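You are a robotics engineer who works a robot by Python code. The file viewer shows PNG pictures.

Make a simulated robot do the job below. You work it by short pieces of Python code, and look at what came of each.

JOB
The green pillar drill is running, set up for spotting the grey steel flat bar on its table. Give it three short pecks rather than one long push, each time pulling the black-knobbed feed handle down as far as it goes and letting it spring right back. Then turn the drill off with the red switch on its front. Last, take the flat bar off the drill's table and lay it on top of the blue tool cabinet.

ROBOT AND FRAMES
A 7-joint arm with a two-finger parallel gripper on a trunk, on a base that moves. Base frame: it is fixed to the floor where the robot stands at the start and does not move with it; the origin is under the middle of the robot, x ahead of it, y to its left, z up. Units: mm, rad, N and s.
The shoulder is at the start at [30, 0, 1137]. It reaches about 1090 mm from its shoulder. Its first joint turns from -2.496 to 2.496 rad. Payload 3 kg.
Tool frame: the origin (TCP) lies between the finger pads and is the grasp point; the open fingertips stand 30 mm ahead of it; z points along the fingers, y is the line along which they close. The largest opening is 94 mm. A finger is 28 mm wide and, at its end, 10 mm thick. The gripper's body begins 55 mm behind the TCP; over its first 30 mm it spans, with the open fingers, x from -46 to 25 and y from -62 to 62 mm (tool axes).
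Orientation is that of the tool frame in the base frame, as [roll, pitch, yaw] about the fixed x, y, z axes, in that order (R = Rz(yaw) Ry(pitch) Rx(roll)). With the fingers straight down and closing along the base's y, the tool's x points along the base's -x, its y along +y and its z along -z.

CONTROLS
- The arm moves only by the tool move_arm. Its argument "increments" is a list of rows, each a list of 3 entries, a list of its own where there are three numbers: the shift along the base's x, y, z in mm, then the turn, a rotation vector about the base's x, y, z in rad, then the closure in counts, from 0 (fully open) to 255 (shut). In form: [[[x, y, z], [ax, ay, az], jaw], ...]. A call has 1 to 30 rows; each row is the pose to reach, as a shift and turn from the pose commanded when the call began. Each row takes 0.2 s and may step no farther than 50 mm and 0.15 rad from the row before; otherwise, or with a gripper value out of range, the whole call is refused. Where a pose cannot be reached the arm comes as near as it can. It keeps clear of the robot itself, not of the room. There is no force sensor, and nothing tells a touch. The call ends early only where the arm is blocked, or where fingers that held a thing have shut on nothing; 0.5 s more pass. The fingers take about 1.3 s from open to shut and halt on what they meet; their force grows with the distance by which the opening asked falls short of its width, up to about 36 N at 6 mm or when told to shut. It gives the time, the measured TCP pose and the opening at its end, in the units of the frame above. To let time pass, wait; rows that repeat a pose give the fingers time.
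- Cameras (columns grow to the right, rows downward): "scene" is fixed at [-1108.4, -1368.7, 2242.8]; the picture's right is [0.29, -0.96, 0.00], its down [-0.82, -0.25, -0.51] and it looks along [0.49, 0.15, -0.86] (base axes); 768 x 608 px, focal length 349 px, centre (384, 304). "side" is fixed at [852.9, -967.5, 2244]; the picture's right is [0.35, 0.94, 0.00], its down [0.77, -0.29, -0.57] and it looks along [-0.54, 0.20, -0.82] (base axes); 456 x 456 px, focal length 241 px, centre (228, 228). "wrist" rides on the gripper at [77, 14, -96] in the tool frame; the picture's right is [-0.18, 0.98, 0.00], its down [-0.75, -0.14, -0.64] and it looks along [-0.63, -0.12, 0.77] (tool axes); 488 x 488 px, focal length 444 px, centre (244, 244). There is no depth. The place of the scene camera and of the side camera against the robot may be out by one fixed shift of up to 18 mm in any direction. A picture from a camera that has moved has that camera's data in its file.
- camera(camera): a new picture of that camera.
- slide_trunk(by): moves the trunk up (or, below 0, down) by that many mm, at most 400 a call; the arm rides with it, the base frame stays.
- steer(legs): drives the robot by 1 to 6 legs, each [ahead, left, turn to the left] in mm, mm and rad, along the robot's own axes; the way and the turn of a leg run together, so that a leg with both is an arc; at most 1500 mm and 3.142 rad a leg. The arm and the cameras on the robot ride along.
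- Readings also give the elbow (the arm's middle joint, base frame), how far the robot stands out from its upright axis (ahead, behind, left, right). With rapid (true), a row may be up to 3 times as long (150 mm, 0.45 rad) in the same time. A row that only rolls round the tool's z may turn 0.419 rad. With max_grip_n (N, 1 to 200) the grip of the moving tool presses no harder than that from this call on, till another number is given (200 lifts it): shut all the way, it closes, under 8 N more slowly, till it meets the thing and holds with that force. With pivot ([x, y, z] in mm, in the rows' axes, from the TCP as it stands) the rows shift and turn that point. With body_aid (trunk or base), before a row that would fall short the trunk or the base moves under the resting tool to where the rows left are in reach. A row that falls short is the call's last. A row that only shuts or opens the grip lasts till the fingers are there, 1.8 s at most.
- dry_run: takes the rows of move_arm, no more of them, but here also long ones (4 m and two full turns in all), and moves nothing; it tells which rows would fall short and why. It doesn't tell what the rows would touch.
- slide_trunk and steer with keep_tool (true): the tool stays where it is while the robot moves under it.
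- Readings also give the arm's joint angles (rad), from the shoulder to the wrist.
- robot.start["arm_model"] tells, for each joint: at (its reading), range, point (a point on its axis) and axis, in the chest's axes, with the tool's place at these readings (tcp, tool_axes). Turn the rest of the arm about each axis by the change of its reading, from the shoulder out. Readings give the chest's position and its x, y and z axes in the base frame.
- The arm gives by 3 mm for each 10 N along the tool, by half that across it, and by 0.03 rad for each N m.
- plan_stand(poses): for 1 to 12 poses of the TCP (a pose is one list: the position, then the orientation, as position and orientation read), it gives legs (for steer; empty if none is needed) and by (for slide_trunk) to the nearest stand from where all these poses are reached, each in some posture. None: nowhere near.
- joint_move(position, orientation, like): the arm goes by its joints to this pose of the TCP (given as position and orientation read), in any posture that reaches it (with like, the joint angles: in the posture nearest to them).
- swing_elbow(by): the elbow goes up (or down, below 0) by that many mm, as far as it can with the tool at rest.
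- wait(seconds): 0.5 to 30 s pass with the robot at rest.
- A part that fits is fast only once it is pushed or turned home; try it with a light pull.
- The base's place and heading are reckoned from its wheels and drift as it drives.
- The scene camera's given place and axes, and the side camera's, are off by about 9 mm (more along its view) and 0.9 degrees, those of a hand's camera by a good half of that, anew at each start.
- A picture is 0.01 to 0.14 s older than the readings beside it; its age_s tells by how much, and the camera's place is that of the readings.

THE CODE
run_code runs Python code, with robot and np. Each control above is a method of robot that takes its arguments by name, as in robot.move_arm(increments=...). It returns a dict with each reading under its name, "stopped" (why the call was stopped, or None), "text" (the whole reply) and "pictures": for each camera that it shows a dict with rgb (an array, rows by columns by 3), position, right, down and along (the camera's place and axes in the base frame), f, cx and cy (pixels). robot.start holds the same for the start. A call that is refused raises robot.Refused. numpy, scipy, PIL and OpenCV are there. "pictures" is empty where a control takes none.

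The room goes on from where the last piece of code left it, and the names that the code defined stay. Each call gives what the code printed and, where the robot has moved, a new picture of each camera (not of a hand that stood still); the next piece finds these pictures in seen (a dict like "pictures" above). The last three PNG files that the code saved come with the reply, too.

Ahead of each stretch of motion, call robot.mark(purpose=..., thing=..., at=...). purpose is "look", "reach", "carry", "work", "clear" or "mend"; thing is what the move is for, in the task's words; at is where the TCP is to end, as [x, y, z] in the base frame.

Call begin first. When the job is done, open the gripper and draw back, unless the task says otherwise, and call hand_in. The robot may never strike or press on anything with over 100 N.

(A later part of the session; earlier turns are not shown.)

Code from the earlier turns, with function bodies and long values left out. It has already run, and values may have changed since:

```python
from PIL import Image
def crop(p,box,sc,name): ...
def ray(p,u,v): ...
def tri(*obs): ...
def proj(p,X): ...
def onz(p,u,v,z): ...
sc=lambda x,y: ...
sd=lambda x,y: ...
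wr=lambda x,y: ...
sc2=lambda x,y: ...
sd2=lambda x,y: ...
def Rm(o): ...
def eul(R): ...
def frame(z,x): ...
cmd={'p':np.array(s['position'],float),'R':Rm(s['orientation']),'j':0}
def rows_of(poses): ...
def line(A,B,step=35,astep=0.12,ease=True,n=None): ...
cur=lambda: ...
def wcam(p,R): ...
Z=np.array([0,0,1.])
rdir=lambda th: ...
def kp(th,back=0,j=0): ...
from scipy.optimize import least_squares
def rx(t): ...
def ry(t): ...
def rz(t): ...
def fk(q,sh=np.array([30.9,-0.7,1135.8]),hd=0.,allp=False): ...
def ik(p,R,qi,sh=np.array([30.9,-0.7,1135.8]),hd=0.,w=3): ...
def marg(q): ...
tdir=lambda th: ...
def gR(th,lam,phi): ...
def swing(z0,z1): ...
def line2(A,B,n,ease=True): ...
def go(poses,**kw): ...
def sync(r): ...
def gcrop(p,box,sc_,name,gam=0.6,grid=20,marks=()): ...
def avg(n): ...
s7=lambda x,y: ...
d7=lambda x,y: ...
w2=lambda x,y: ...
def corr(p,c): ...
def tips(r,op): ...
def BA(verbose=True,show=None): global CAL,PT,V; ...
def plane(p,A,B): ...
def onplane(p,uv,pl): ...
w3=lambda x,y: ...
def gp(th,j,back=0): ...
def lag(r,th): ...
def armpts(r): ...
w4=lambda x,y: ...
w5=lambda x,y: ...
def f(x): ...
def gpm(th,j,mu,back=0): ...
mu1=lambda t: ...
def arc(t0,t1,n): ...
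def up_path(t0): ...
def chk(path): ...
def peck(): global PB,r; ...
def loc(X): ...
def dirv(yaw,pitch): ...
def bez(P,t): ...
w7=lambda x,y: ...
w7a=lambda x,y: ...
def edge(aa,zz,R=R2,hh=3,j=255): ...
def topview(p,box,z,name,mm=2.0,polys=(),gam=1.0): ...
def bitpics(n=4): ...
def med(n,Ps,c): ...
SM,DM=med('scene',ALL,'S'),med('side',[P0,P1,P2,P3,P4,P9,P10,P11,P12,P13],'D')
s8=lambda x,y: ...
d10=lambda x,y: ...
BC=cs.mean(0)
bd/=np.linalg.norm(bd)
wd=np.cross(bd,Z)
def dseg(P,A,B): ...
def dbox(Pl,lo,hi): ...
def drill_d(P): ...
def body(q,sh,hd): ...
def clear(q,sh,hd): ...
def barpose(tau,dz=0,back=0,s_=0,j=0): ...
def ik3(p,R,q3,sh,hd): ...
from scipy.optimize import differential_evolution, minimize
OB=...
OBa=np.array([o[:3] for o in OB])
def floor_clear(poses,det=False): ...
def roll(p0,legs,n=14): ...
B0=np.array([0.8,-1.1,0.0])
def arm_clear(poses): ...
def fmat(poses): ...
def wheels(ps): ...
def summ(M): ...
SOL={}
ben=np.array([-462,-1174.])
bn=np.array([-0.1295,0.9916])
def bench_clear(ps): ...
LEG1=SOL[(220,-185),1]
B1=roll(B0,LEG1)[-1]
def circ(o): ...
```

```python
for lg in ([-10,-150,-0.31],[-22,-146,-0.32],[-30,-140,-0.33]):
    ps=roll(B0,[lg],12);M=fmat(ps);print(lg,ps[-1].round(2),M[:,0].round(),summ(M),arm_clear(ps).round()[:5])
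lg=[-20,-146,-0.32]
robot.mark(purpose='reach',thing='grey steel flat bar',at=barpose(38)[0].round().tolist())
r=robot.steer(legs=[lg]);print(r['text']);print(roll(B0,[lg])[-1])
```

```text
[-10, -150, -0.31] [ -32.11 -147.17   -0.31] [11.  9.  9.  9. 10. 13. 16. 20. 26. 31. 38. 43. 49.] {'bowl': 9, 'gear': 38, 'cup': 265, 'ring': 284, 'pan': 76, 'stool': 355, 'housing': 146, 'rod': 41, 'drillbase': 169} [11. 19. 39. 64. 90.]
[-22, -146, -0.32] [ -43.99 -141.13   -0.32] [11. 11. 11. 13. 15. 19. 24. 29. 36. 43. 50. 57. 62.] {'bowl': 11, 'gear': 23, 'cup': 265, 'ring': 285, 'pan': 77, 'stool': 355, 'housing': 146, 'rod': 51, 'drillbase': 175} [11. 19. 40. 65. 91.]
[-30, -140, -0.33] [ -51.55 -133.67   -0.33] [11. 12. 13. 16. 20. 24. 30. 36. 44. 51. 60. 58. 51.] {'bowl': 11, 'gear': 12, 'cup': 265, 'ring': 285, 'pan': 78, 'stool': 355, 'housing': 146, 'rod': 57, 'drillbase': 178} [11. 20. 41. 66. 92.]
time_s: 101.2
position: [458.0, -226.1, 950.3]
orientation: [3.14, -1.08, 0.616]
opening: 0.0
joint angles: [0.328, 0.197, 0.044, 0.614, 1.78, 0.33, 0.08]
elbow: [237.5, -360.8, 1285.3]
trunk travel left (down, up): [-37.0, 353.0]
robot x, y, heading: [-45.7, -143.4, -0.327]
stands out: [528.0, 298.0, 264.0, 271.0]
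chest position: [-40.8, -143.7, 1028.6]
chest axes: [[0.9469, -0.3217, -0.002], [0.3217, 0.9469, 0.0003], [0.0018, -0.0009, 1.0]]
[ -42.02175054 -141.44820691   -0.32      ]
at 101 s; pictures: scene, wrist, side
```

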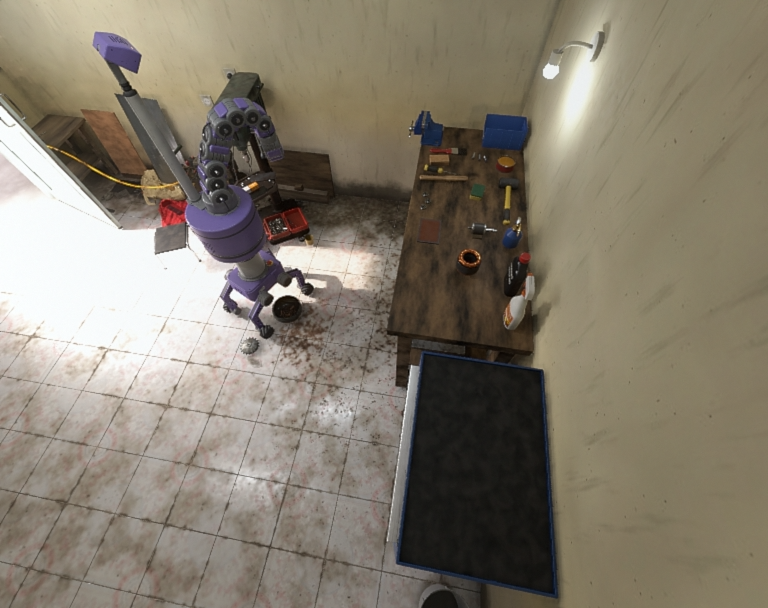

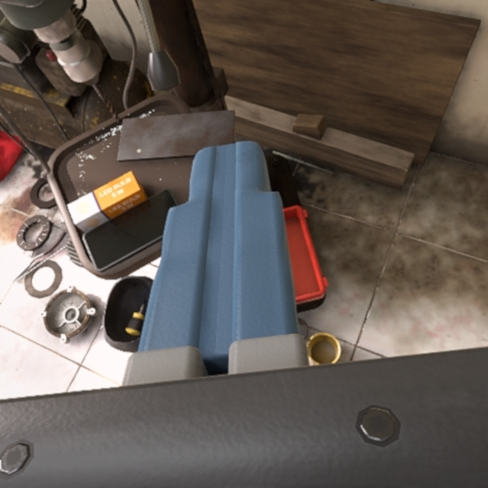

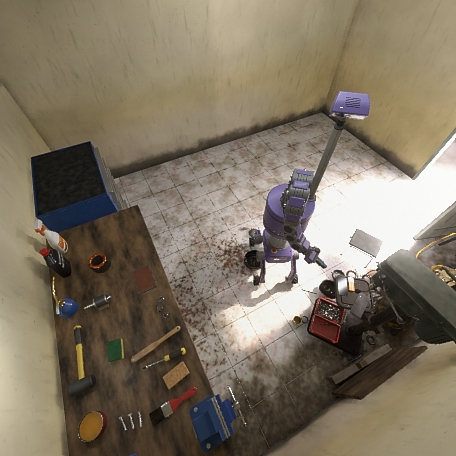

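```python
P14=dict(seen);Bn=np.array(r['robot x, y, heading'])
def floorpic(P,Bn,boxS=(200,235,340,365),boxD=(225,215,335,335)):
    Sn=corr(P['scene'],CAL['S']);Dn_=corr(P['side'],CAL['D'])
    pts_=[[*w_[0],43] for w_ in wheels(Bn[None])]+[[-99,-310.3,52.7],[-420,-159,7.5],[564.8,-206.6,58],[329,-2,4]]
    gcrop(Sn,boxS,7,'a.png',0.8,10,proj(Sn,pts_));gcrop(Dn_,boxD,8,'b.png',0.8,10,proj(Dn_,pts_))
floorpic(P14,Bn)
w=corr(P14['wrist'],CAL['W']);gcrop(w,(40,20,280,290),4,'c.png',0.7,20,[proj(w,PT[k]) for k in('c1','c2','c3','c4','spot','bit','down','pk1','pk2')])
for tgt in [(215,-170),(230,-215)]:
  for nl in (1,2):
    def cost(x,det=False):
        legs=x.reshape(-1,3);ps=roll(Bn,legs,16);e=ps[-1];shp=e[:2]+30*np.array([np.cos(e[2]),np.sin(e[2])]);M=fmat(ps);M[:,1]+=np.linspace(30,0,len(ps))
        if det:print(tgt,legs.round(2).tolist(),e.round(2),summ(M))
        return -min(M.min(),75)+max(0,np.linalg.norm(shp-tgt)-20)+0.02*np.hypot(legs[:,0],legs[:,1]).sum()+4*np.abs(legs[:,2]).sum()
    o=differential_evolution(cost,[(-60,300),(-200,250),(-1.1,0.1)]*nl,seed=1,maxiter=150,popsize=12,tol=1e-4,polish=False,recombination=.9);cost(o.x,True)
```

```text
(215, -170) [[175.59, 165.25, -0.91]] [ 187.05 -149.96   -1.24] {'bowl': 49, 'gear': 49, 'cup': 83, 'ring': 131, 'pan': 47, 'stool': 353, 'housing': 175, 'rod': 47, 'drillbase': 120}
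(215, -170) [[80.86, 36.66, -0.37], [89.72, 106.06, -0.33]] [ 180.53 -150.56   -1.03] {'bowl': 56, 'gear': 51, 'cup': 51, 'ring': 108, 'pan': 101, 'stool': 374, 'housing': 185, 'rod': 51, 'drillbase': 179}
(230, -215) [[214.16, 135.6, -0.8]] [ 197.64 -183.92   -1.13] {'bowl': 47, 'gear': 51, 'cup': 66, 'ring': 119, 'pan': 79, 'stool': 378, 'housing': 204, 'rod': 47, 'drillbase': 138}
(230, -215) [[129.19, 67.95, -0.65], [67.68, 74.41, -0.03]] [ 195.   -183.38   -1.01] {'bowl': 51, 'gear': 51, 'cup': 51, 'ring': 110, 'pan': 110, 'stool': 393, 'housing': 212, 'rod': 52, 'drillbase': 170}
at 101 s; pictures: a.png, b.png, c.png
```

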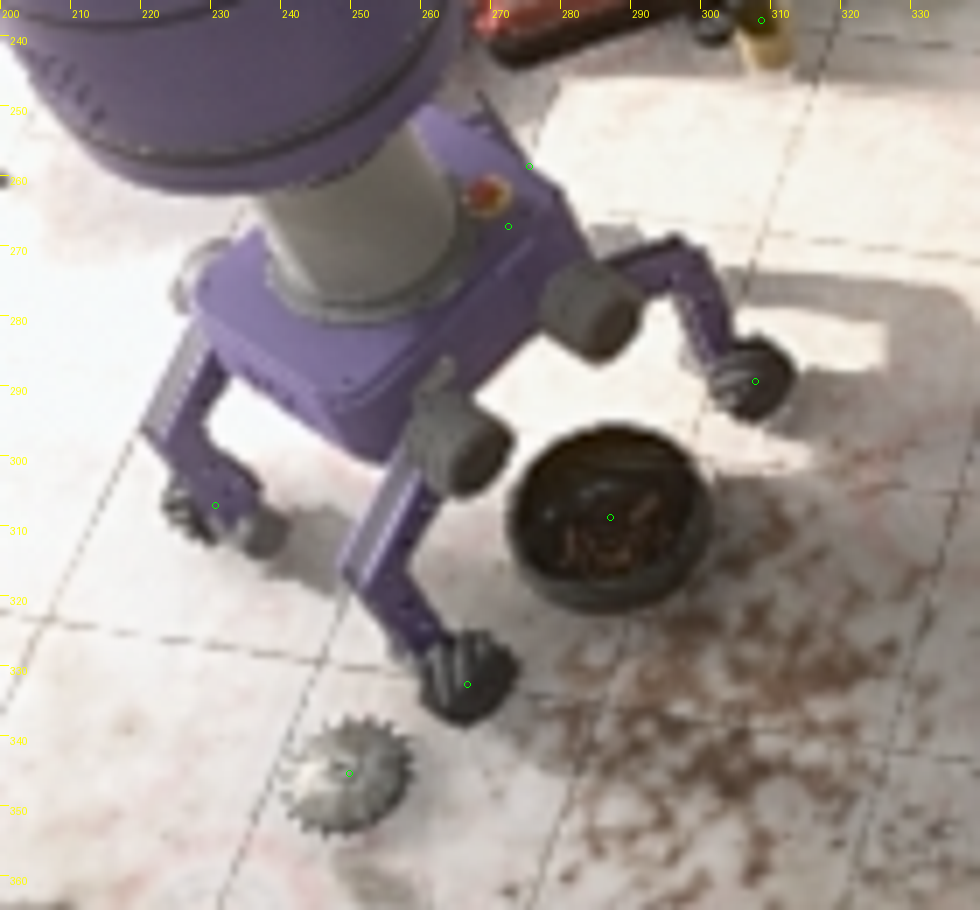

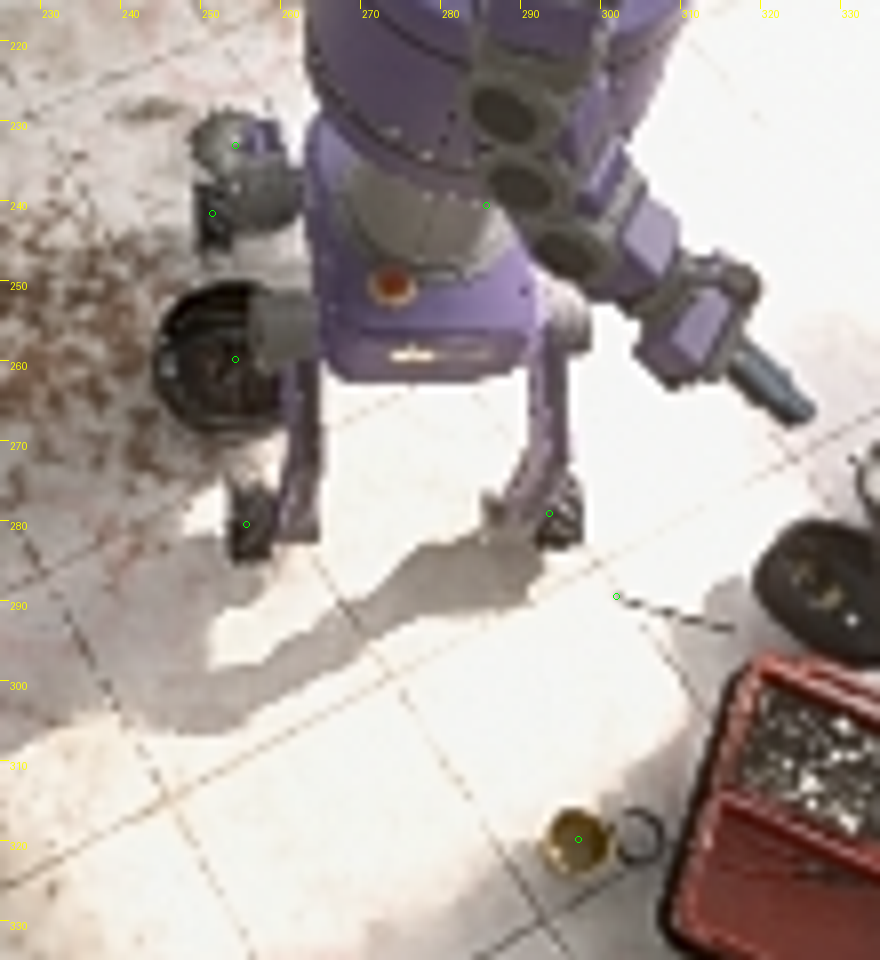

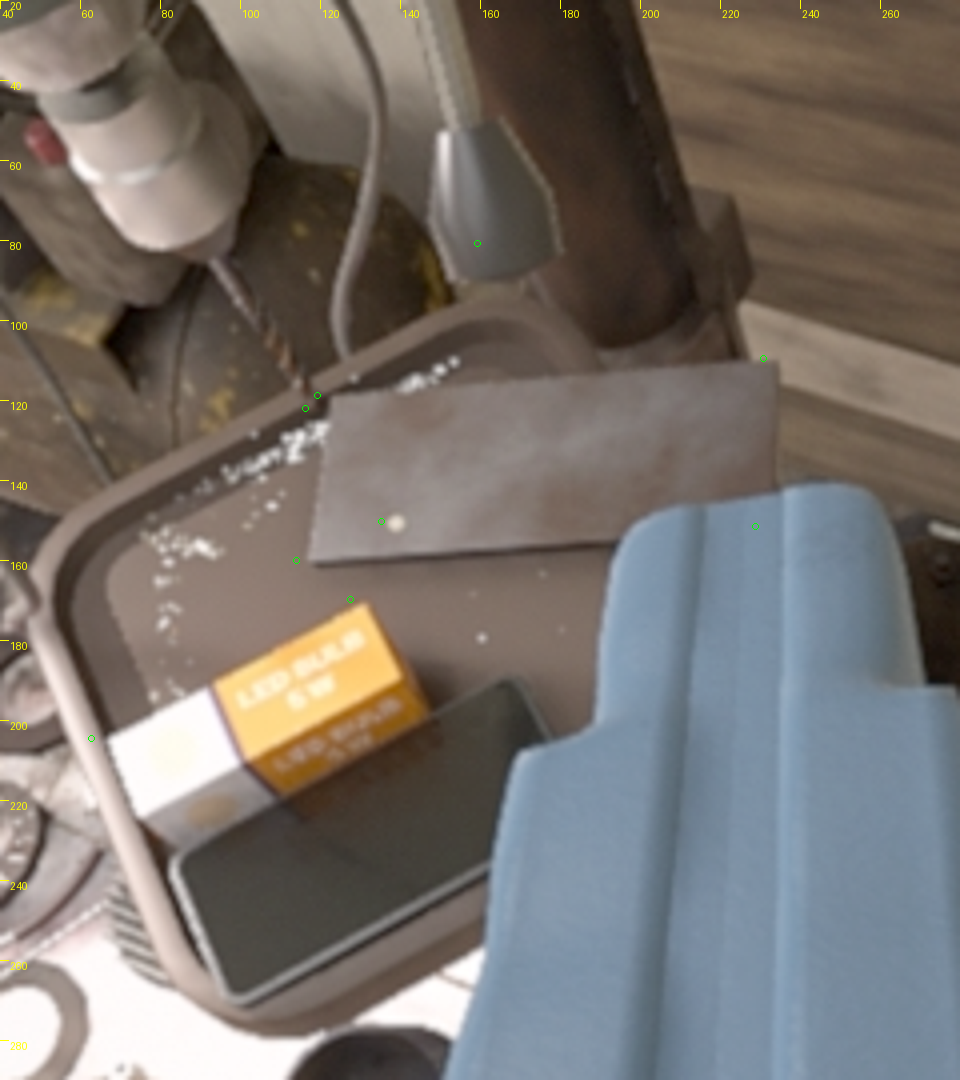

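```python
def shoulder(B,z=945.): return np.array([B[0]+30*np.cos(B[2]),B[1]+30*np.sin(B[2]),z])
cmd['p']=np.array(r['position'])-rz(Bn[2])@np.array([-1.4,1.4,1.1]);cmd['R']=Rm(r['orientation'])
LG2=[214,135,-0.8];ps=roll(Bn,[LG2],8)
H=(np.array([715,-140,790.]),frame(dirv(95,46),Z),0)
path=line2(cur(),H,11);q=np.array(r['joint angles'])
for p,R,j in path[1::3]:
    q,e=ik(p,R,q,shoulder(Bn),Bn[2]);print(p.round(),q.round(2),round(e,1),clear(q,shoulder(Bn),Bn[2]))
for B in ps[2::2]:
    q,e=ik(H[0],H[1],q,shoulder(B),B[2]);print(B.round(2),q.round(2),round(e,1),clear(q,shoulder(B),B[2]))
B=ps[-1];sh2=shoulder(B,909.)
for p,R,j in line2((H[0]-36*Z,H[1],0),barpose(38,25,70),5)+line2(barpose(38,25,70),barpose(38),3):
    q,e=ik(p,R,q,sh2,B[2]);print(p.round(),q.round(2),round(e,1),clear(q,sh2,B[2]))
```

```text
[ 496. -215.  926.] [0.23 0.23 0.   0.55 1.7  0.32 0.23] 0.0 (235, 'cover')
[ 573. -189.  878.] [ 0.17  0.32 -0.1   0.41  1.4   0.32  0.61] 0.1 (199, 'down')
[ 654. -161.  828.] [ 0.08  0.46 -0.07  0.19  0.88  0.41  1.06] 0.2 (140, 'down')
[ 715. -140.  790.] [-0.12  0.63  0.03 -0.08  0.75  0.57  1.31] 25.5 (110, 'down')
[  16.87 -134.85   -0.53] [ 0.02  0.6  -0.19 -0.02  0.66  0.55  1.29] 0.2 (118, 'down')
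[  79.89 -138.9    -0.73] [ 0.25  0.57 -0.47  0.05  0.65  0.48  1.31] 0.1 (118, 'down')
[ 140.85 -155.4    -0.93] [ 0.25  0.51 -0.63  0.12  0.86  0.42  1.22] 0.2 (118, 'down')
[ 197.32 -183.67   -1.13] [-0.19  0.36 -0.63  0.28  1.48  0.4   0.73] 0.3 (118, 'down')
[ 715. -105.  730.] [-0.26  0.39 -0.61  0.27  1.39  0.37  0.76] 0.0 (79, 'down')
[716. -59. 697.] [-0.39  0.44 -0.56  0.25  1.21  0.34  0.82] 0.0 (50, 'down')
[716.  -8. 661.] [-0.57  0.5  -0.47  0.23  1.    0.32  0.9 ] 0.1 (42, 'down')
[717.  39. 628.] [-0.75  0.54 -0.39  0.2   0.81  0.32  0.97] 0.1 (29, 'down')
[717.  74. 604.] [-0.89  0.58 -0.32  0.16  0.69  0.34  1.02] 0.0 (37, 'down')
[711.  85. 580.] [-0.93  0.6  -0.29  0.15  0.66  0.33  1.02] 0.0 (37, 'col')
[702. 100. 548.] [-1.    0.63 -0.26  0.13  0.62  0.32  1.03] 0.0 (36, 'col')
[696. 111. 524.] [-1.09  0.65 -0.21  0.12  0.64  0.32  1.  ] 0.0 (27, 'chuck')
at 101 s; pictures: none, as the robot has not moved
```

```python
H=(np.array([675,-150,815.]),frame(dirv(88,46),Z),0)
path=[(p,R,0) for p,R,j in line2(cur(),H,9)];print(chk(path))
d=robot.dry_run(increments=rows_of(path));print(d['text'])
if 'would fall short' not in d['text']:
    r=go(path);WH=robot.camera(camera='wrist')['pictures']['wrist']
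    r=robot.steer(legs=[LG2],keep_tool=True);print(r['text'])
```

```text
(np.float64(35.40063257722688), 0.13013334807636243)
every row is in reach
t 103.6 stopped None pos [672.3, -148.3, 815.5] err [-2.7  1.7  0.5] [ 0.001  0.001 -0.001] open 93.7 q [0.073, 0.524, -0.084, 0.079, 0.754, 0.492, 1.211]
time_s: 110.6
position: [672.9, -156.9, 815.0]
orientation: [3.14, -0.769, 1.516]
opening: 93.7
joint angles: [-0.513, 0.284, -0.499, 0.449, 1.724, 0.433, 0.379]
elbow: [587.9, -248.4, 1191.9]
trunk travel left (down, up): [-37.0, 353.0]
robot x, y, heading: [195.3, -184.8, -1.141]
stands out: [370.0, 300.0, 507.0, 263.0]
chest position: [202.9, -182.8, 1028.8]
chest axes: [[0.4165, -0.9091, -0.0016], [0.9091, 0.4165, -0.0035], [0.0039, 0.0, 1.0]]
at 111 s; pictures: scene, wrist, side
```

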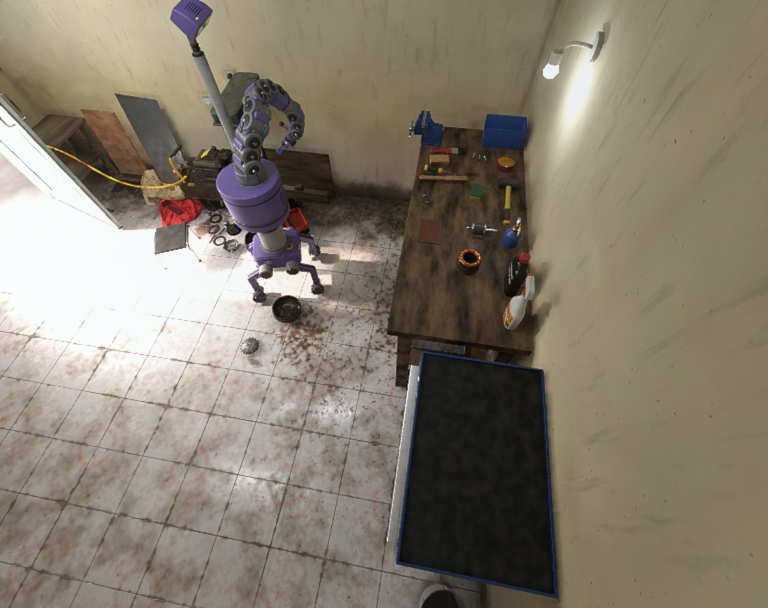

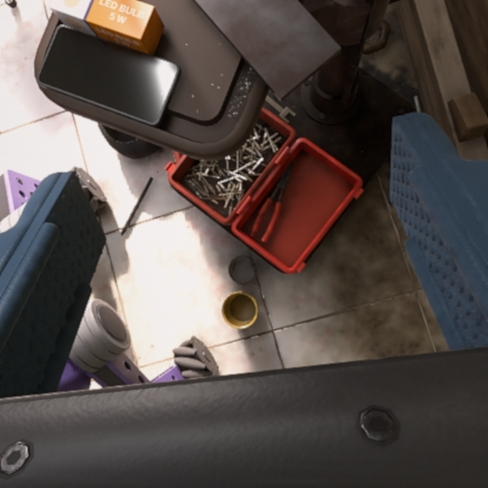

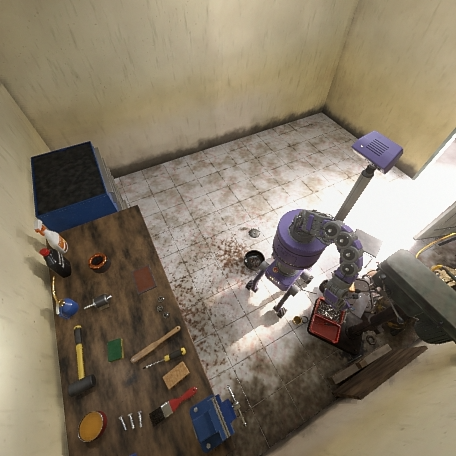

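```python
P15=dict(seen);w=corr(P15['wrist'],CAL['W']);Bn=np.array(r['robot x, y, heading'])
LM=[PT['c1'],PT['c2'],np.array([564.8,-206.6,58.3]),np.array([329,-4,4.]),PT['T2'],PT['red1'],PT['red2']]
gcrop(w,(100,0,430,390),3,'a.png',0.7,20,proj(w,LM));print(proj(w,LM).round(1))
```

```text
[[274.4  90.2]
 [336.   39.1]
 [238.7 305.9]
 [120.1 231.3]
 [271.6 326.1]
 [358.3 175.6]
 [289.7 267. ]]
at 111 s; pictures: a.png
```

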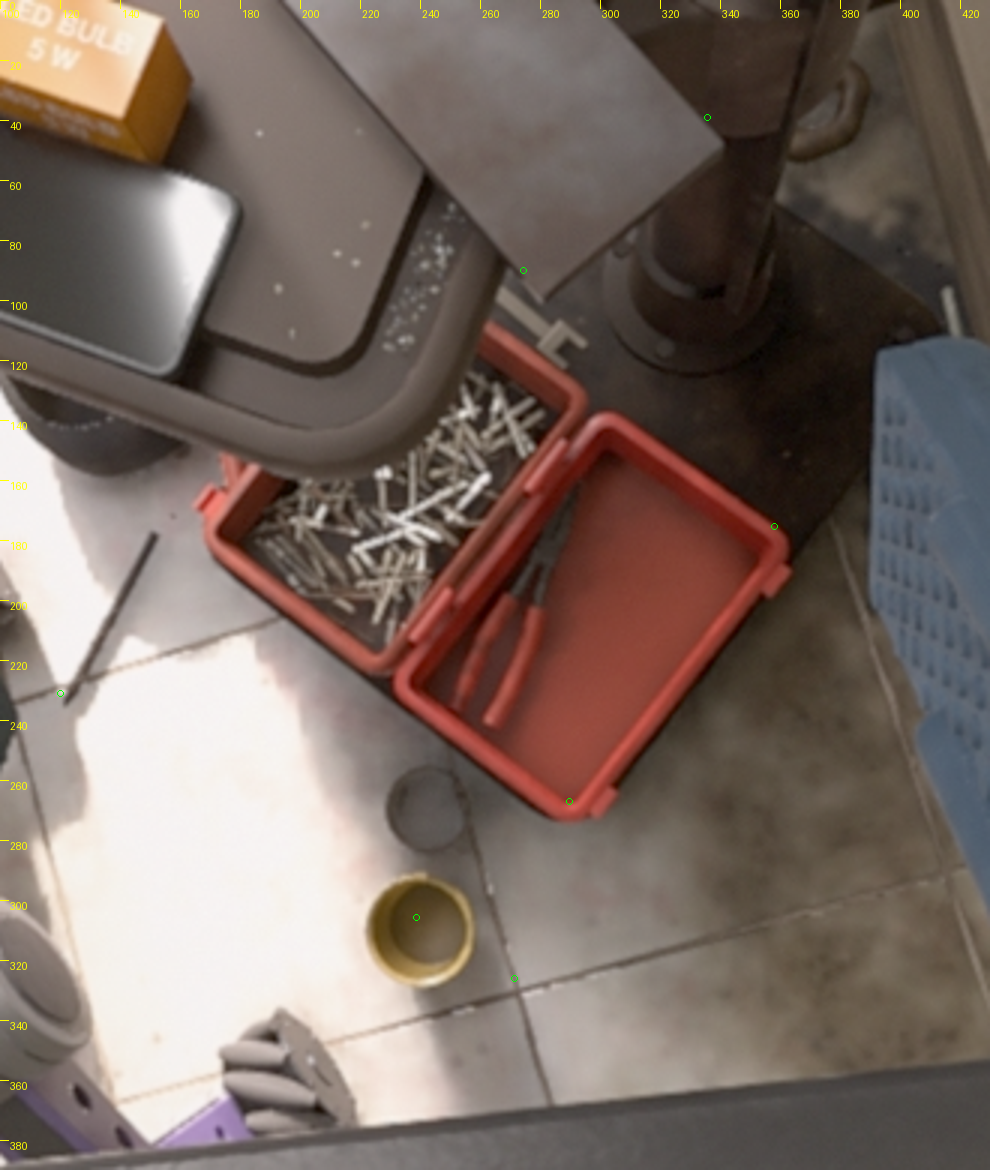

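```python
f3=lambda x,y:(100+x/3,y/3)
UV=np.array([f3(545,297),f3(726,145),f3(421,929),f3(66,704),f3(518,993),f3(783,544),f3(570,813)])
def T(X,t=None):
    t=DR if t is None else t;return (np.array(X)-BC)@rz(t[2]).T+BC+[t[0],t[1],0]
def Tinv(X): return (np.array(X)-BC-[DR[0],DR[1],0])@rz(DR[2])+BC
o=least_squares(lambda t:(proj(w,T(LM,t))-UV).ravel(),[0,0,0],x_scale=[1,1,.002]);DR=o.x;print(DR,o.fun.round(1))
Tp=lambda P:(T(P[0]),rz(DR[2])@P[1],P[2])
r=robot.slide_trunk(by=-37);print(r['text']);sync(r)
def wsh(r):
    c=np.array(r['chest position']);hd=r['robot x, y, heading'][2];return Tinv(c+rz(hd)@np.array([27.5,.6,-86])),hd-DR[2]
TAU=38;PRE=barpose(TAU,30,35)
A=cur();Bp=Tp(PRE);path=[]
for i,(p,R,j) in enumerate(line2(A,Bp,12)):
    t=(i+1)/12;t=.6*t+.4*(3*t*t-2*t**3);path.append((bez([A[0],T([775,-50,670]),Bp[0]],t),R,0))
q=np.array(r['joint angles']);sh2,hd2=wsh(r);cl=[]
for p,R,j in path:
    q,e=ik(Tinv(p),rz(-DR[2])@R,q,sh2,hd2);cl.append(clear(q,sh2,hd2)[0]);print(p.round(),q.round(2),round(e,1),clear(q,sh2,hd2),[clear(ik3(Tinv(p),rz(-DR[2])@R,q3,sh2,hd2)[0],sh2,hd2) for q3 in (-.2,0)])
print(chk(path));d=robot.dry_run(increments=rows_of(path+[Tp(barpose(TAU,-3))]));print(d['text'])
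if 'would fall short' not in d['text'] and min(cl)>20: r=go(path)
```

```text
[  4.9088499  -10.1042873   -0.01076011] [-1.6  0.1  0.4  0.1 -0.1  0.5  0.1 -1.   0.1 -0.5  0.4 -0.2  1.7  0.8]
time_s: 111.7
position: [673.2, -157.0, 778.6]
orientation: [3.14, -0.769, 1.518]
opening: 93.7
joint angles: [-0.517, 0.284, -0.497, 0.449, 1.721, 0.433, 0.379]
elbow: [587.6, -247.8, 1157.8]
trunk travel left (down, up): [0.0, 390.0]
robot x, y, heading: [195.3, -184.8, -1.141]
stands out: [370.0, 300.0, 507.0, 263.0]
chest position: [202.1, -183.4, 992.2]
chest axes: [[0.4167, -0.9091, -0.0014], [0.909, 0.4167, -0.0033], [0.0036, 0.0001, 1.0]]
[ 685. -146.  766.] [-0.5   0.3  -0.5   0.42  1.68  0.41  0.42] 0.0 (100, 'down') [(100, 'down'), (100, 'down')]
[ 698. -131.  751.] [-0.5   0.33 -0.5   0.4   1.63  0.39  0.48] 0.0 (85, 'down') [(85, 'down'), (85, 'down')]
[ 710. -114.  733.] [-0.5   0.36 -0.49  0.36  1.54  0.37  0.54] 0.0 (72, 'down') [(72, 'down'), (72, 'down')]
[721. -94. 714.] [-0.52  0.39 -0.47  0.33  1.43  0.35  0.61] 0.0 (61, 'down') [(61, 'down'), (61, 'down')]
[730. -73. 695.] [-0.56  0.42 -0.44  0.3   1.29  0.33  0.69] 0.0 (55, 'down') [(55, 'down'), (55, 'down')]
[735. -49. 675.] [-0.62  0.46 -0.41  0.28  1.16  0.32  0.75] 0.0 (55, 'down') [(55, 'down'), (55, 'down')]
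[737. -25. 656.] [-0.69  0.48 -0.38  0.26  1.04  0.31  0.81] 0.0 (55, 'down') [(55, 'down'), (55, 'down')]
[736.  -0. 637.] [-0.76  0.51 -0.35  0.24  0.95  0.31  0.86] 0.0 (45, 'down') [(45, 'down'), (45, 'down')]
[732.  23. 620.] [-0.83  0.53 -0.32  0.22  0.87  0.31  0.89] 0.0 (42, 'down') [(42, 'down'), (42, 'down')]
[726.  46. 605.] [-0.89  0.55 -0.3   0.2   0.81  0.31  0.92] 0.0 (38, 'down') [(39, 'down'), (39, 'down')]
[718.  66. 592.] [-0.94  0.57 -0.28  0.19  0.76  0.31  0.93] 0.0 (40, 'down') [(40, 'down'), (37, 'up')]
[711.  82. 581.] [-0.99  0.58 -0.27  0.18  0.73  0.32  0.95] 0.0 (36, 'col') [(36, 'col'), (25, 'up')]
(np.float64(31.16555736863715), 0.05616151771716964)
every row is in reach
t 114.6 stopped None pos [709.7, 82.2, 581.8] err [-1.4  0.   0.5] [ 0.003 -0.002  0.001] open 93.7 q [-0.902, 0.588, -0.325, 0.164, 0.688, 0.316, 1.011]
at 115 s; pictures: scene, wrist, side
```

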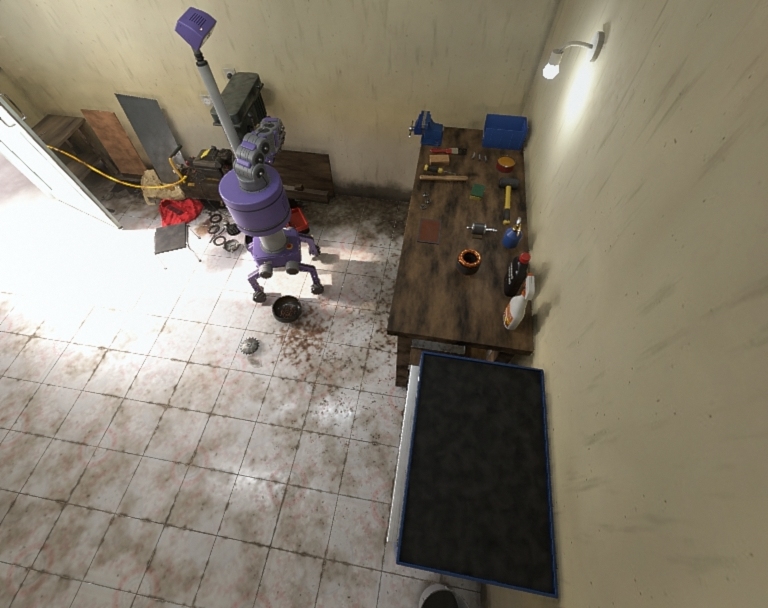

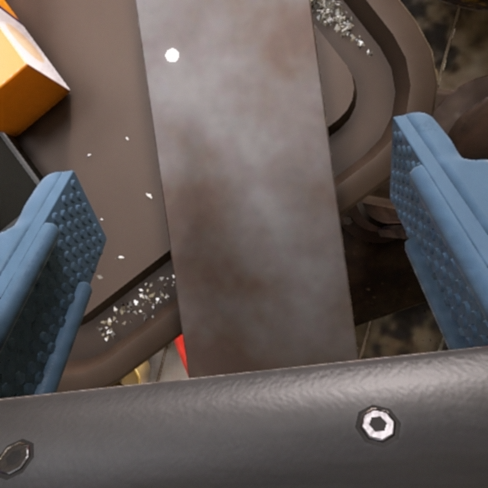

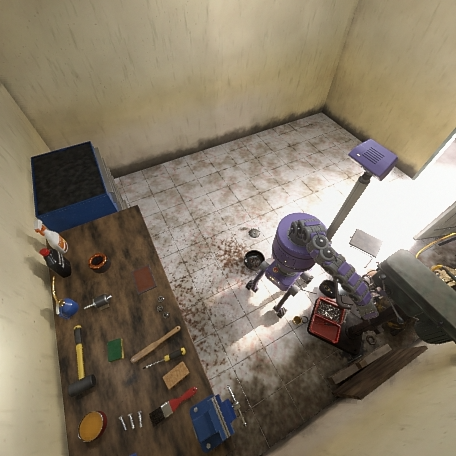

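```python
P16=dict(seen);w16=corr(P16['wrist'],CAL['W']);w15=w
mk=[T(PT['spot']),T(BC)]+[T(PT['c1']+(PT['c3']-PT['c1'])*t) for t in np.linspace(0,1,9)]+[T(PT['c2']+(PT['c4']-PT['c2'])*t) for t in np.linspace(0,1,9)]+[T(BC+wd*x-5*Z) for x in(-47,-57,47,57)]
gcrop(w16,(0,0,488,400),3,'a.png',0.7,20,proj(w16,mk))
gcrop(w15,(130,0,360,170),6,'b.png',0.7,10)
```

```text
at 115 s; pictures: a.png, b.png
```

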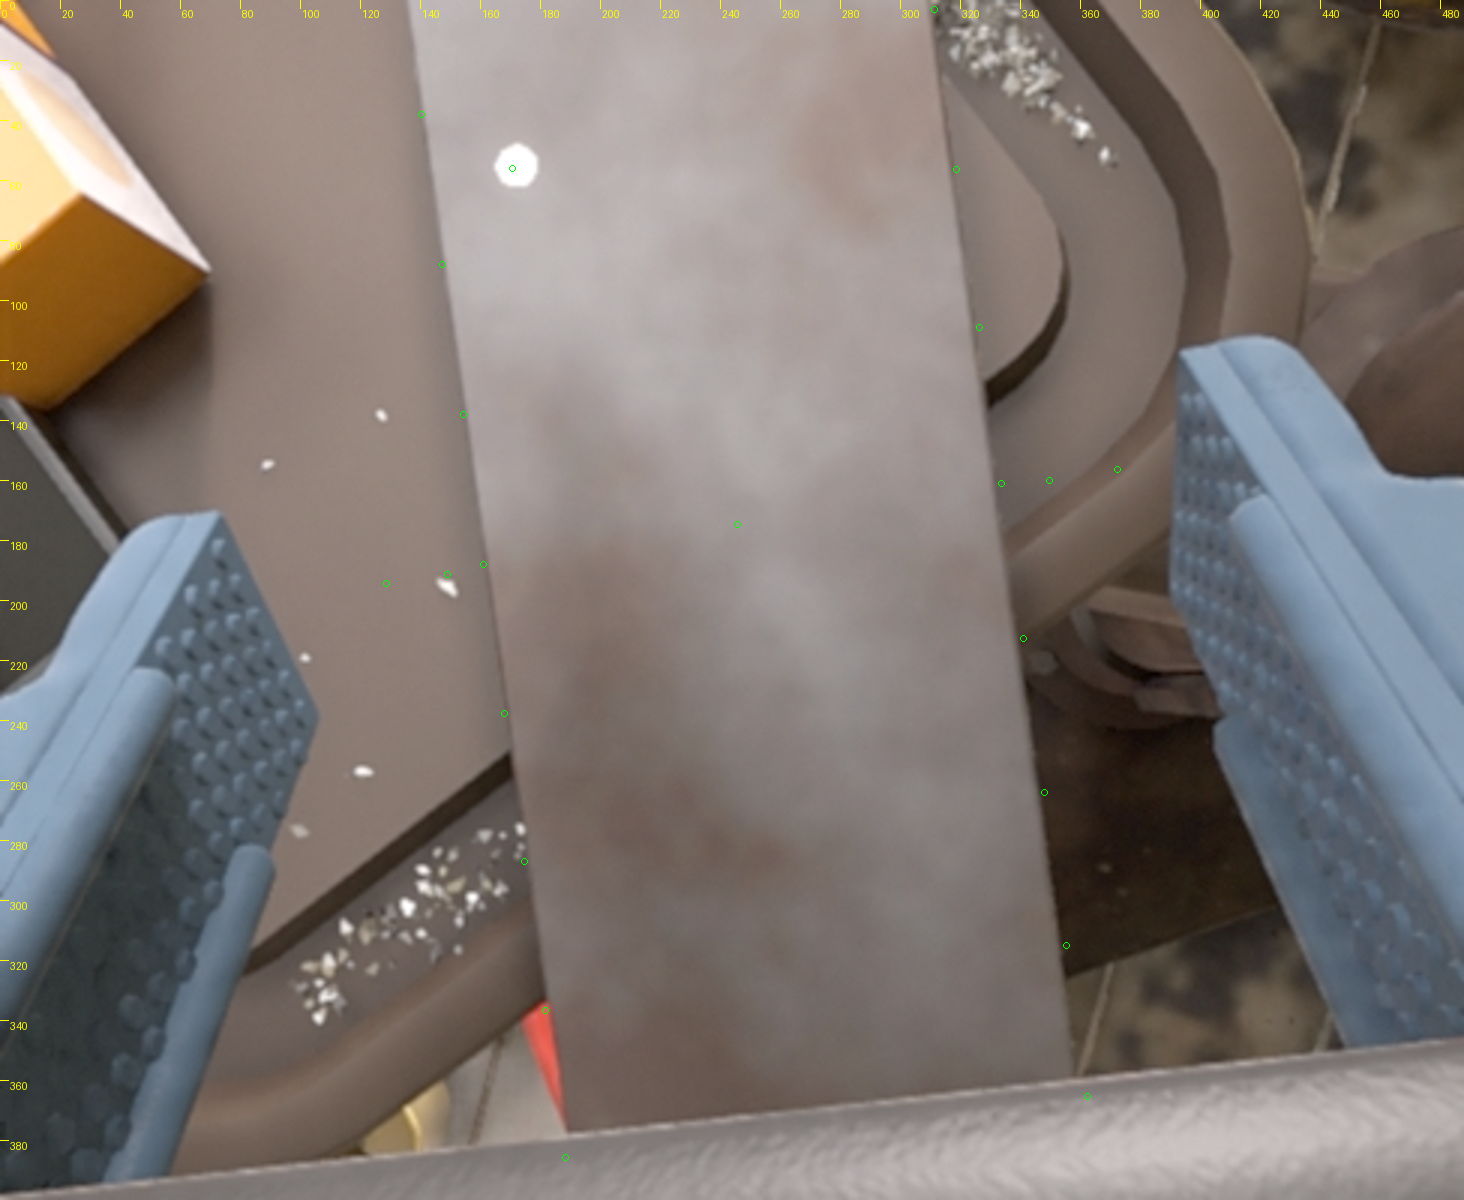

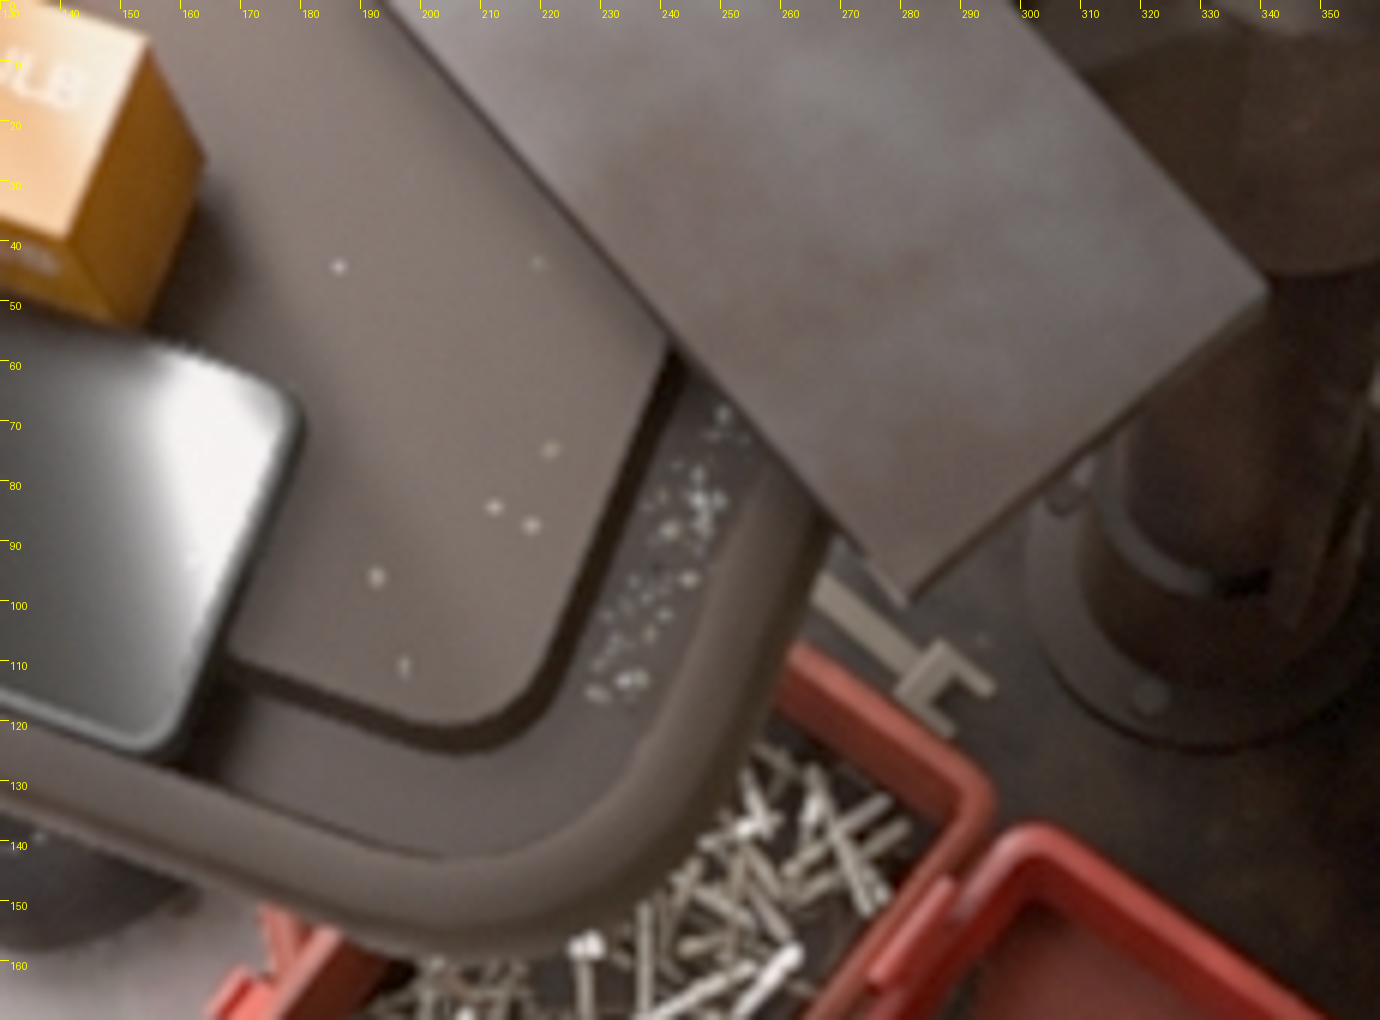

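```python
c15=[(186.4,44.3),(219.8,43.8),(221.7,75),(212.3,84.5),(218.6,87.5),(164.3,26.3),(241.3,57.3)];c16=[(127,138),(89,154.7),(149,195.5),(101.7,219),(121,257),(99.7,277),(70.3,90),(170.3,250)]
for u in c15:
    for v in c16:
        X,e=tri((w15,*u),(w16,*v))
        if e[0]<1.5 and 470<X[2]<510:print(u,v,X,e)
E16=[[(407/3,0),(568/3,1130/3)],[(931/3,0),(1075/3,1075/3)]];E15=[[(130+392/6,0),(130+903/6,597/6)],[(130+1003/6,0),(130+1271/6,288/6)]]
for e16,e15 in zip(E16,E15):
    pl=plane(w16,*e16);print([onplane(w15,uv,pl).round(1) for uv in e15])
for z in (490,494,497):
    Ls=[[onz(w16,*uv,z) for uv in e] for e in E16];print(z,[[((Tinv(x)-BC)@wd).round(1) for x in l] for l in Ls],(Tinv(onz(w16,516.5/3,165.5/3,z))-PT['spot'])@bd)
print(r['text'])
```

```text
(186.4, 44.3) (89, 154.7) [621.9  91.4 490.7] [0.2, 0.2]
(219.8, 43.8) (149, 195.5) [656.5  83.2 490.7] [0.3, 0.3]
(221.7, 75) (121, 257) [652.6  50.5 489. ] [0.1, 0.1]
(221.7, 75) (99.7, 277) [653.4  42.1 507.1] [0.7, 0.7]
(218.6, 87.5) (99.7, 277) [646.8  37.7 490.4] [0.3, 0.3]
(164.3, 26.3) (70.3, 90) [601.9 117.5 489.5] [0.1, 0.1]
(241.3, 57.3) (170.3, 250) [675.6  62.7 492.3] [0.4, 0.4]
[array([640.8, 131.2, 498.5]), array([706.6,   8. , 496.4])]
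[array([742.4, 105. , 497. ]), array([775.1,  44.1, 499. ])]
490 [[np.float64(-40.5), np.float64(-41.1)], [np.float64(39.5), np.float64(39.0)]] 4.32463967519939
494 [[np.float64(-39.4), np.float64(-40.0)], [np.float64(39.0), np.float64(38.5)]] 2.6411369535529623
497 [[np.float64(-38.6), np.float64(-39.2)], [np.float64(38.7), np.float64(38.3)]] 1.36458872863647
time_s: 114.6
position: [709.7, 82.2, 581.8]
orientation: [3.137, -0.665, 2.073]
opening: 93.7
joint angles: [-0.902, 0.588, -0.325, 0.164, 0.688, 0.316, 1.011]
elbow: [663.3, -136.0, 946.4]
joints allow a turn about the tool's z of: [1.745, -4.189]
trunk travel left (down, up): [0.0, 390.0]
robot x, y, heading: [195.3, -184.8, -1.141]
stands out: [295.0, 301.0, 649.0, 263.0]
chest position: [202.7, -182.4, 992.6]
chest axes: [[0.4166, -0.9091, -0.0009], [0.9091, 0.4166, -0.0046], [0.0046, 0.0011, 1.0]]
at 115 s; pictures: none, as the robot has not moved
```

```python
OFF=np.array([-1.4,0,0.5])
def bp(dz,back=0,j=0,s_=0.5):
    p,R,j=Tp(barpose(TAU,dz,back,s_,j));return (p-OFF,R,j)
path=[bp(25,26),bp(18,13),bp(11,3),bp(5,0),bp(1,0),bp(-1.5,0)]
robot.mark(purpose='reach',thing='grey steel flat bar',at=path[-1][0].round().tolist())
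r=go(path);print(r['text'])
def corner(r):
    R=Rm(r['orientation']);return np.array(r['position'])+R@np.array([-14,0,30])
print(corner(r))
```

```text
t 116.0 stopped None pos [699.8, 102.1, 522.0] err [-2.1  0.6  0.2] [ 0.002 -0.     0.   ] open 93.7 q [-1.175, 0.625, -0.159, 0.15, 0.726, 0.311, 0.895]
time_s: 116.0
position: [699.8, 102.1, 522.0]
orientation: [3.14, -0.665, 2.071]
opening: 93.7
joint angles: [-1.175, 0.625, -0.159, 0.15, 0.726, 0.311, 0.895]
elbow: [661.4, -106.9, 899.9]
joints allow a turn about the tool's z of: [0.873, -4.014]
trunk travel left (down, up): [0.0, 390.0]
robot x, y, heading: [195.3, -184.8, -1.141]
stands out: [295.0, 301.0, 650.0, 263.0]
chest position: [202.7, -182.2, 992.9]
chest axes: [[0.4167, -0.909, -0.0007], [0.909, 0.4167, -0.0047], [0.0046, 0.0013, 1.0]]
[696.24733239 108.69959046 489.75369853]
at 116 s; pictures: scene, wrist, side
```

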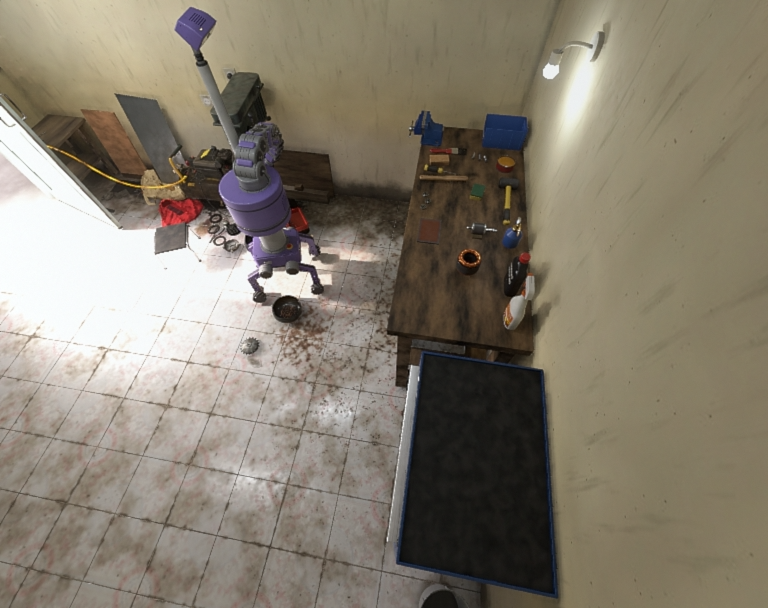

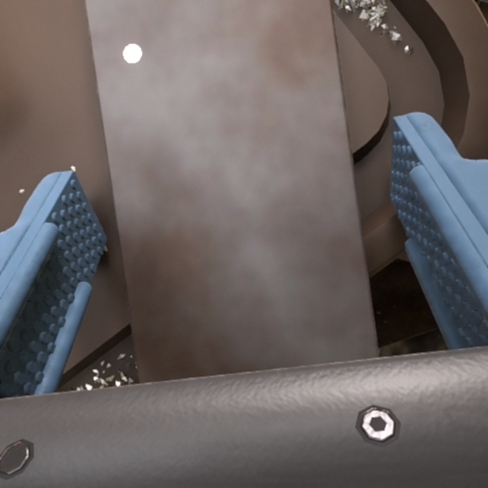

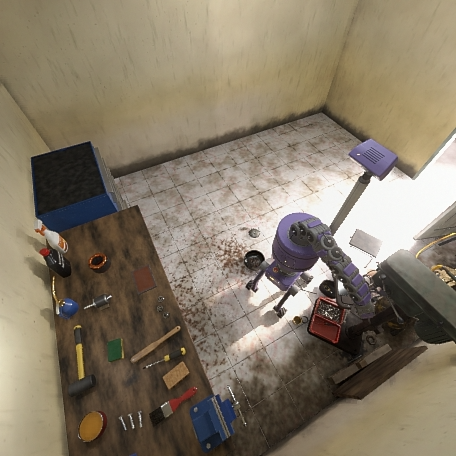

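```python
P17=dict(seen);w17=corr(P17['wrist'],CAL['W'])
def blob(p,u,v,rad=14,thr=215):
    g=p['rgb'].min(2)[int(v-rad):int(v+rad),int(u-rad):int(u+rad)].astype(float);m=np.clip(g-thr,0,20);ys,xs=np.mgrid[:m.shape[0],:m.shape[1]]
    return int(u-rad)+(m*xs).sum()/m.sum()+.5,int(v-rad)+(m*ys).sum()/m.sum()+.5
print(tri((w16,*blob(w16,172,55)),(w17,*blob(w17,133,53))))
for u,v in [((127,138),(73,168)),((89,154.7),(22,190))]:print(tri((w16,*blob(w16,*u,5,150)),(w17,*blob(w17,*v,4,150))))
print(tri((w15,186.4,44.3),(w17,*blob(w17,22,190,4,150))))
gcrop(w17,(0,0,488,400),3,'a.png',0.7,20,proj(w17,tips(r,93.7)))
for z in (490,493,497):
    Ls=[[onz(w16,*uv,z) for uv in e] for e in E16];L2=[[onz(w17,*uv,z) for uv in e] for e in [[(84.5,0),(139.5,382)],[(332,0),(381,357)]]];print(z,[[((Tinv(x)-BC)@wd).round(1) for x in l] for l in Ls+L2])
```

```text
(array([648.1, 145.8, 500.2]), [0.0, 0.0])
(array([637. , 105.1, 490.7]), [0.1, 0.1])
(array([621.5,  91.5, 490.1]), [0.1, 0.1])
(array([621.9,  91.6, 490.5]), [0.2, 0.2])
490 [[np.float64(-40.5), np.float64(-41.1)], [np.float64(39.5), np.float64(39.0)], [np.float64(-41.8), np.float64(-42.2)], [np.float64(39.3), np.float64(39.3)]]
493 [[np.float64(-39.7), np.float64(-40.3)], [np.float64(39.2), np.float64(38.6)], [np.float64(-40.6), np.float64(-41.0)], [np.float64(38.8), np.float64(38.9)]]
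497 [[np.float64(-38.6), np.float64(-39.2)], [np.float64(38.7), np.float64(38.3)], [np.float64(-39.0), np.float64(-39.4)], [np.float64(38.2), np.float64(38.2)]]
at 116 s; pictures: a.png
```

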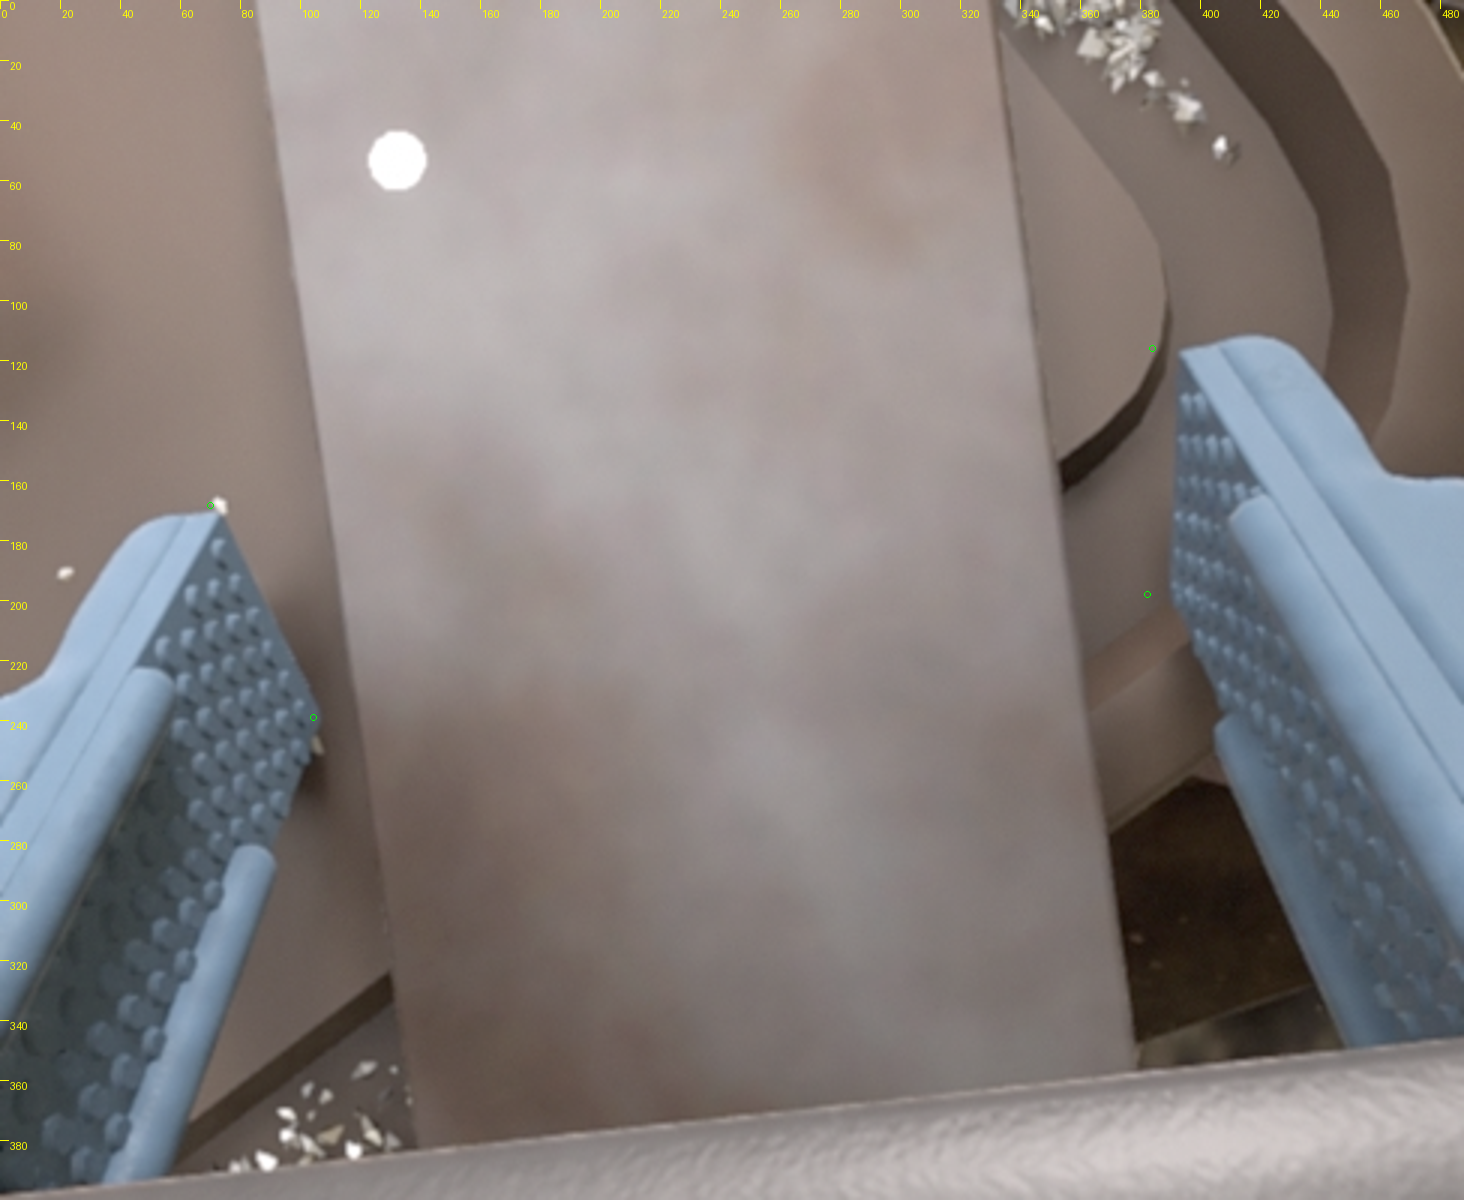

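```python
r=go([bp(-3.5),bp(-3.5,0,255)]);print(corner(r));G0=r
WG=robot.camera(camera='wrist')['pictures']['wrist'];Image.fromarray(WG['rgb']).save('a.png')
if 72<r['opening']<80:
    robot.mark(purpose='carry',thing='grey steel flat bar',at=[-820,-1560,985])
    r=go([bp(0,0,255),bp(6,0,255),bp(13,2,255),bp(17,5,255)]);print(corner(r))
```

```text
t 117.2 stopped None pos [699.0, 100.8, 521.8] err [-2.9 -0.7  2. ] [-0.003  0.012  0.002] open 78.0 q [-1.187, 0.628, -0.152, 0.145, 0.714, 0.318, 0.913]
[695.03812938 107.21458712 489.5640472 ]
t 118.5 stopped None pos [702.4, 98.5, 543.7] err [-1.  -0.3 -0.5] [0.001 0.001 0.001] open 78.0 q [-1.152, 0.6, -0.178, 0.173, 0.754, 0.307, 0.885]
[698.81668439 105.04612111 511.44619173]
at 118 s; pictures: scene, wrist, side, a.png
```

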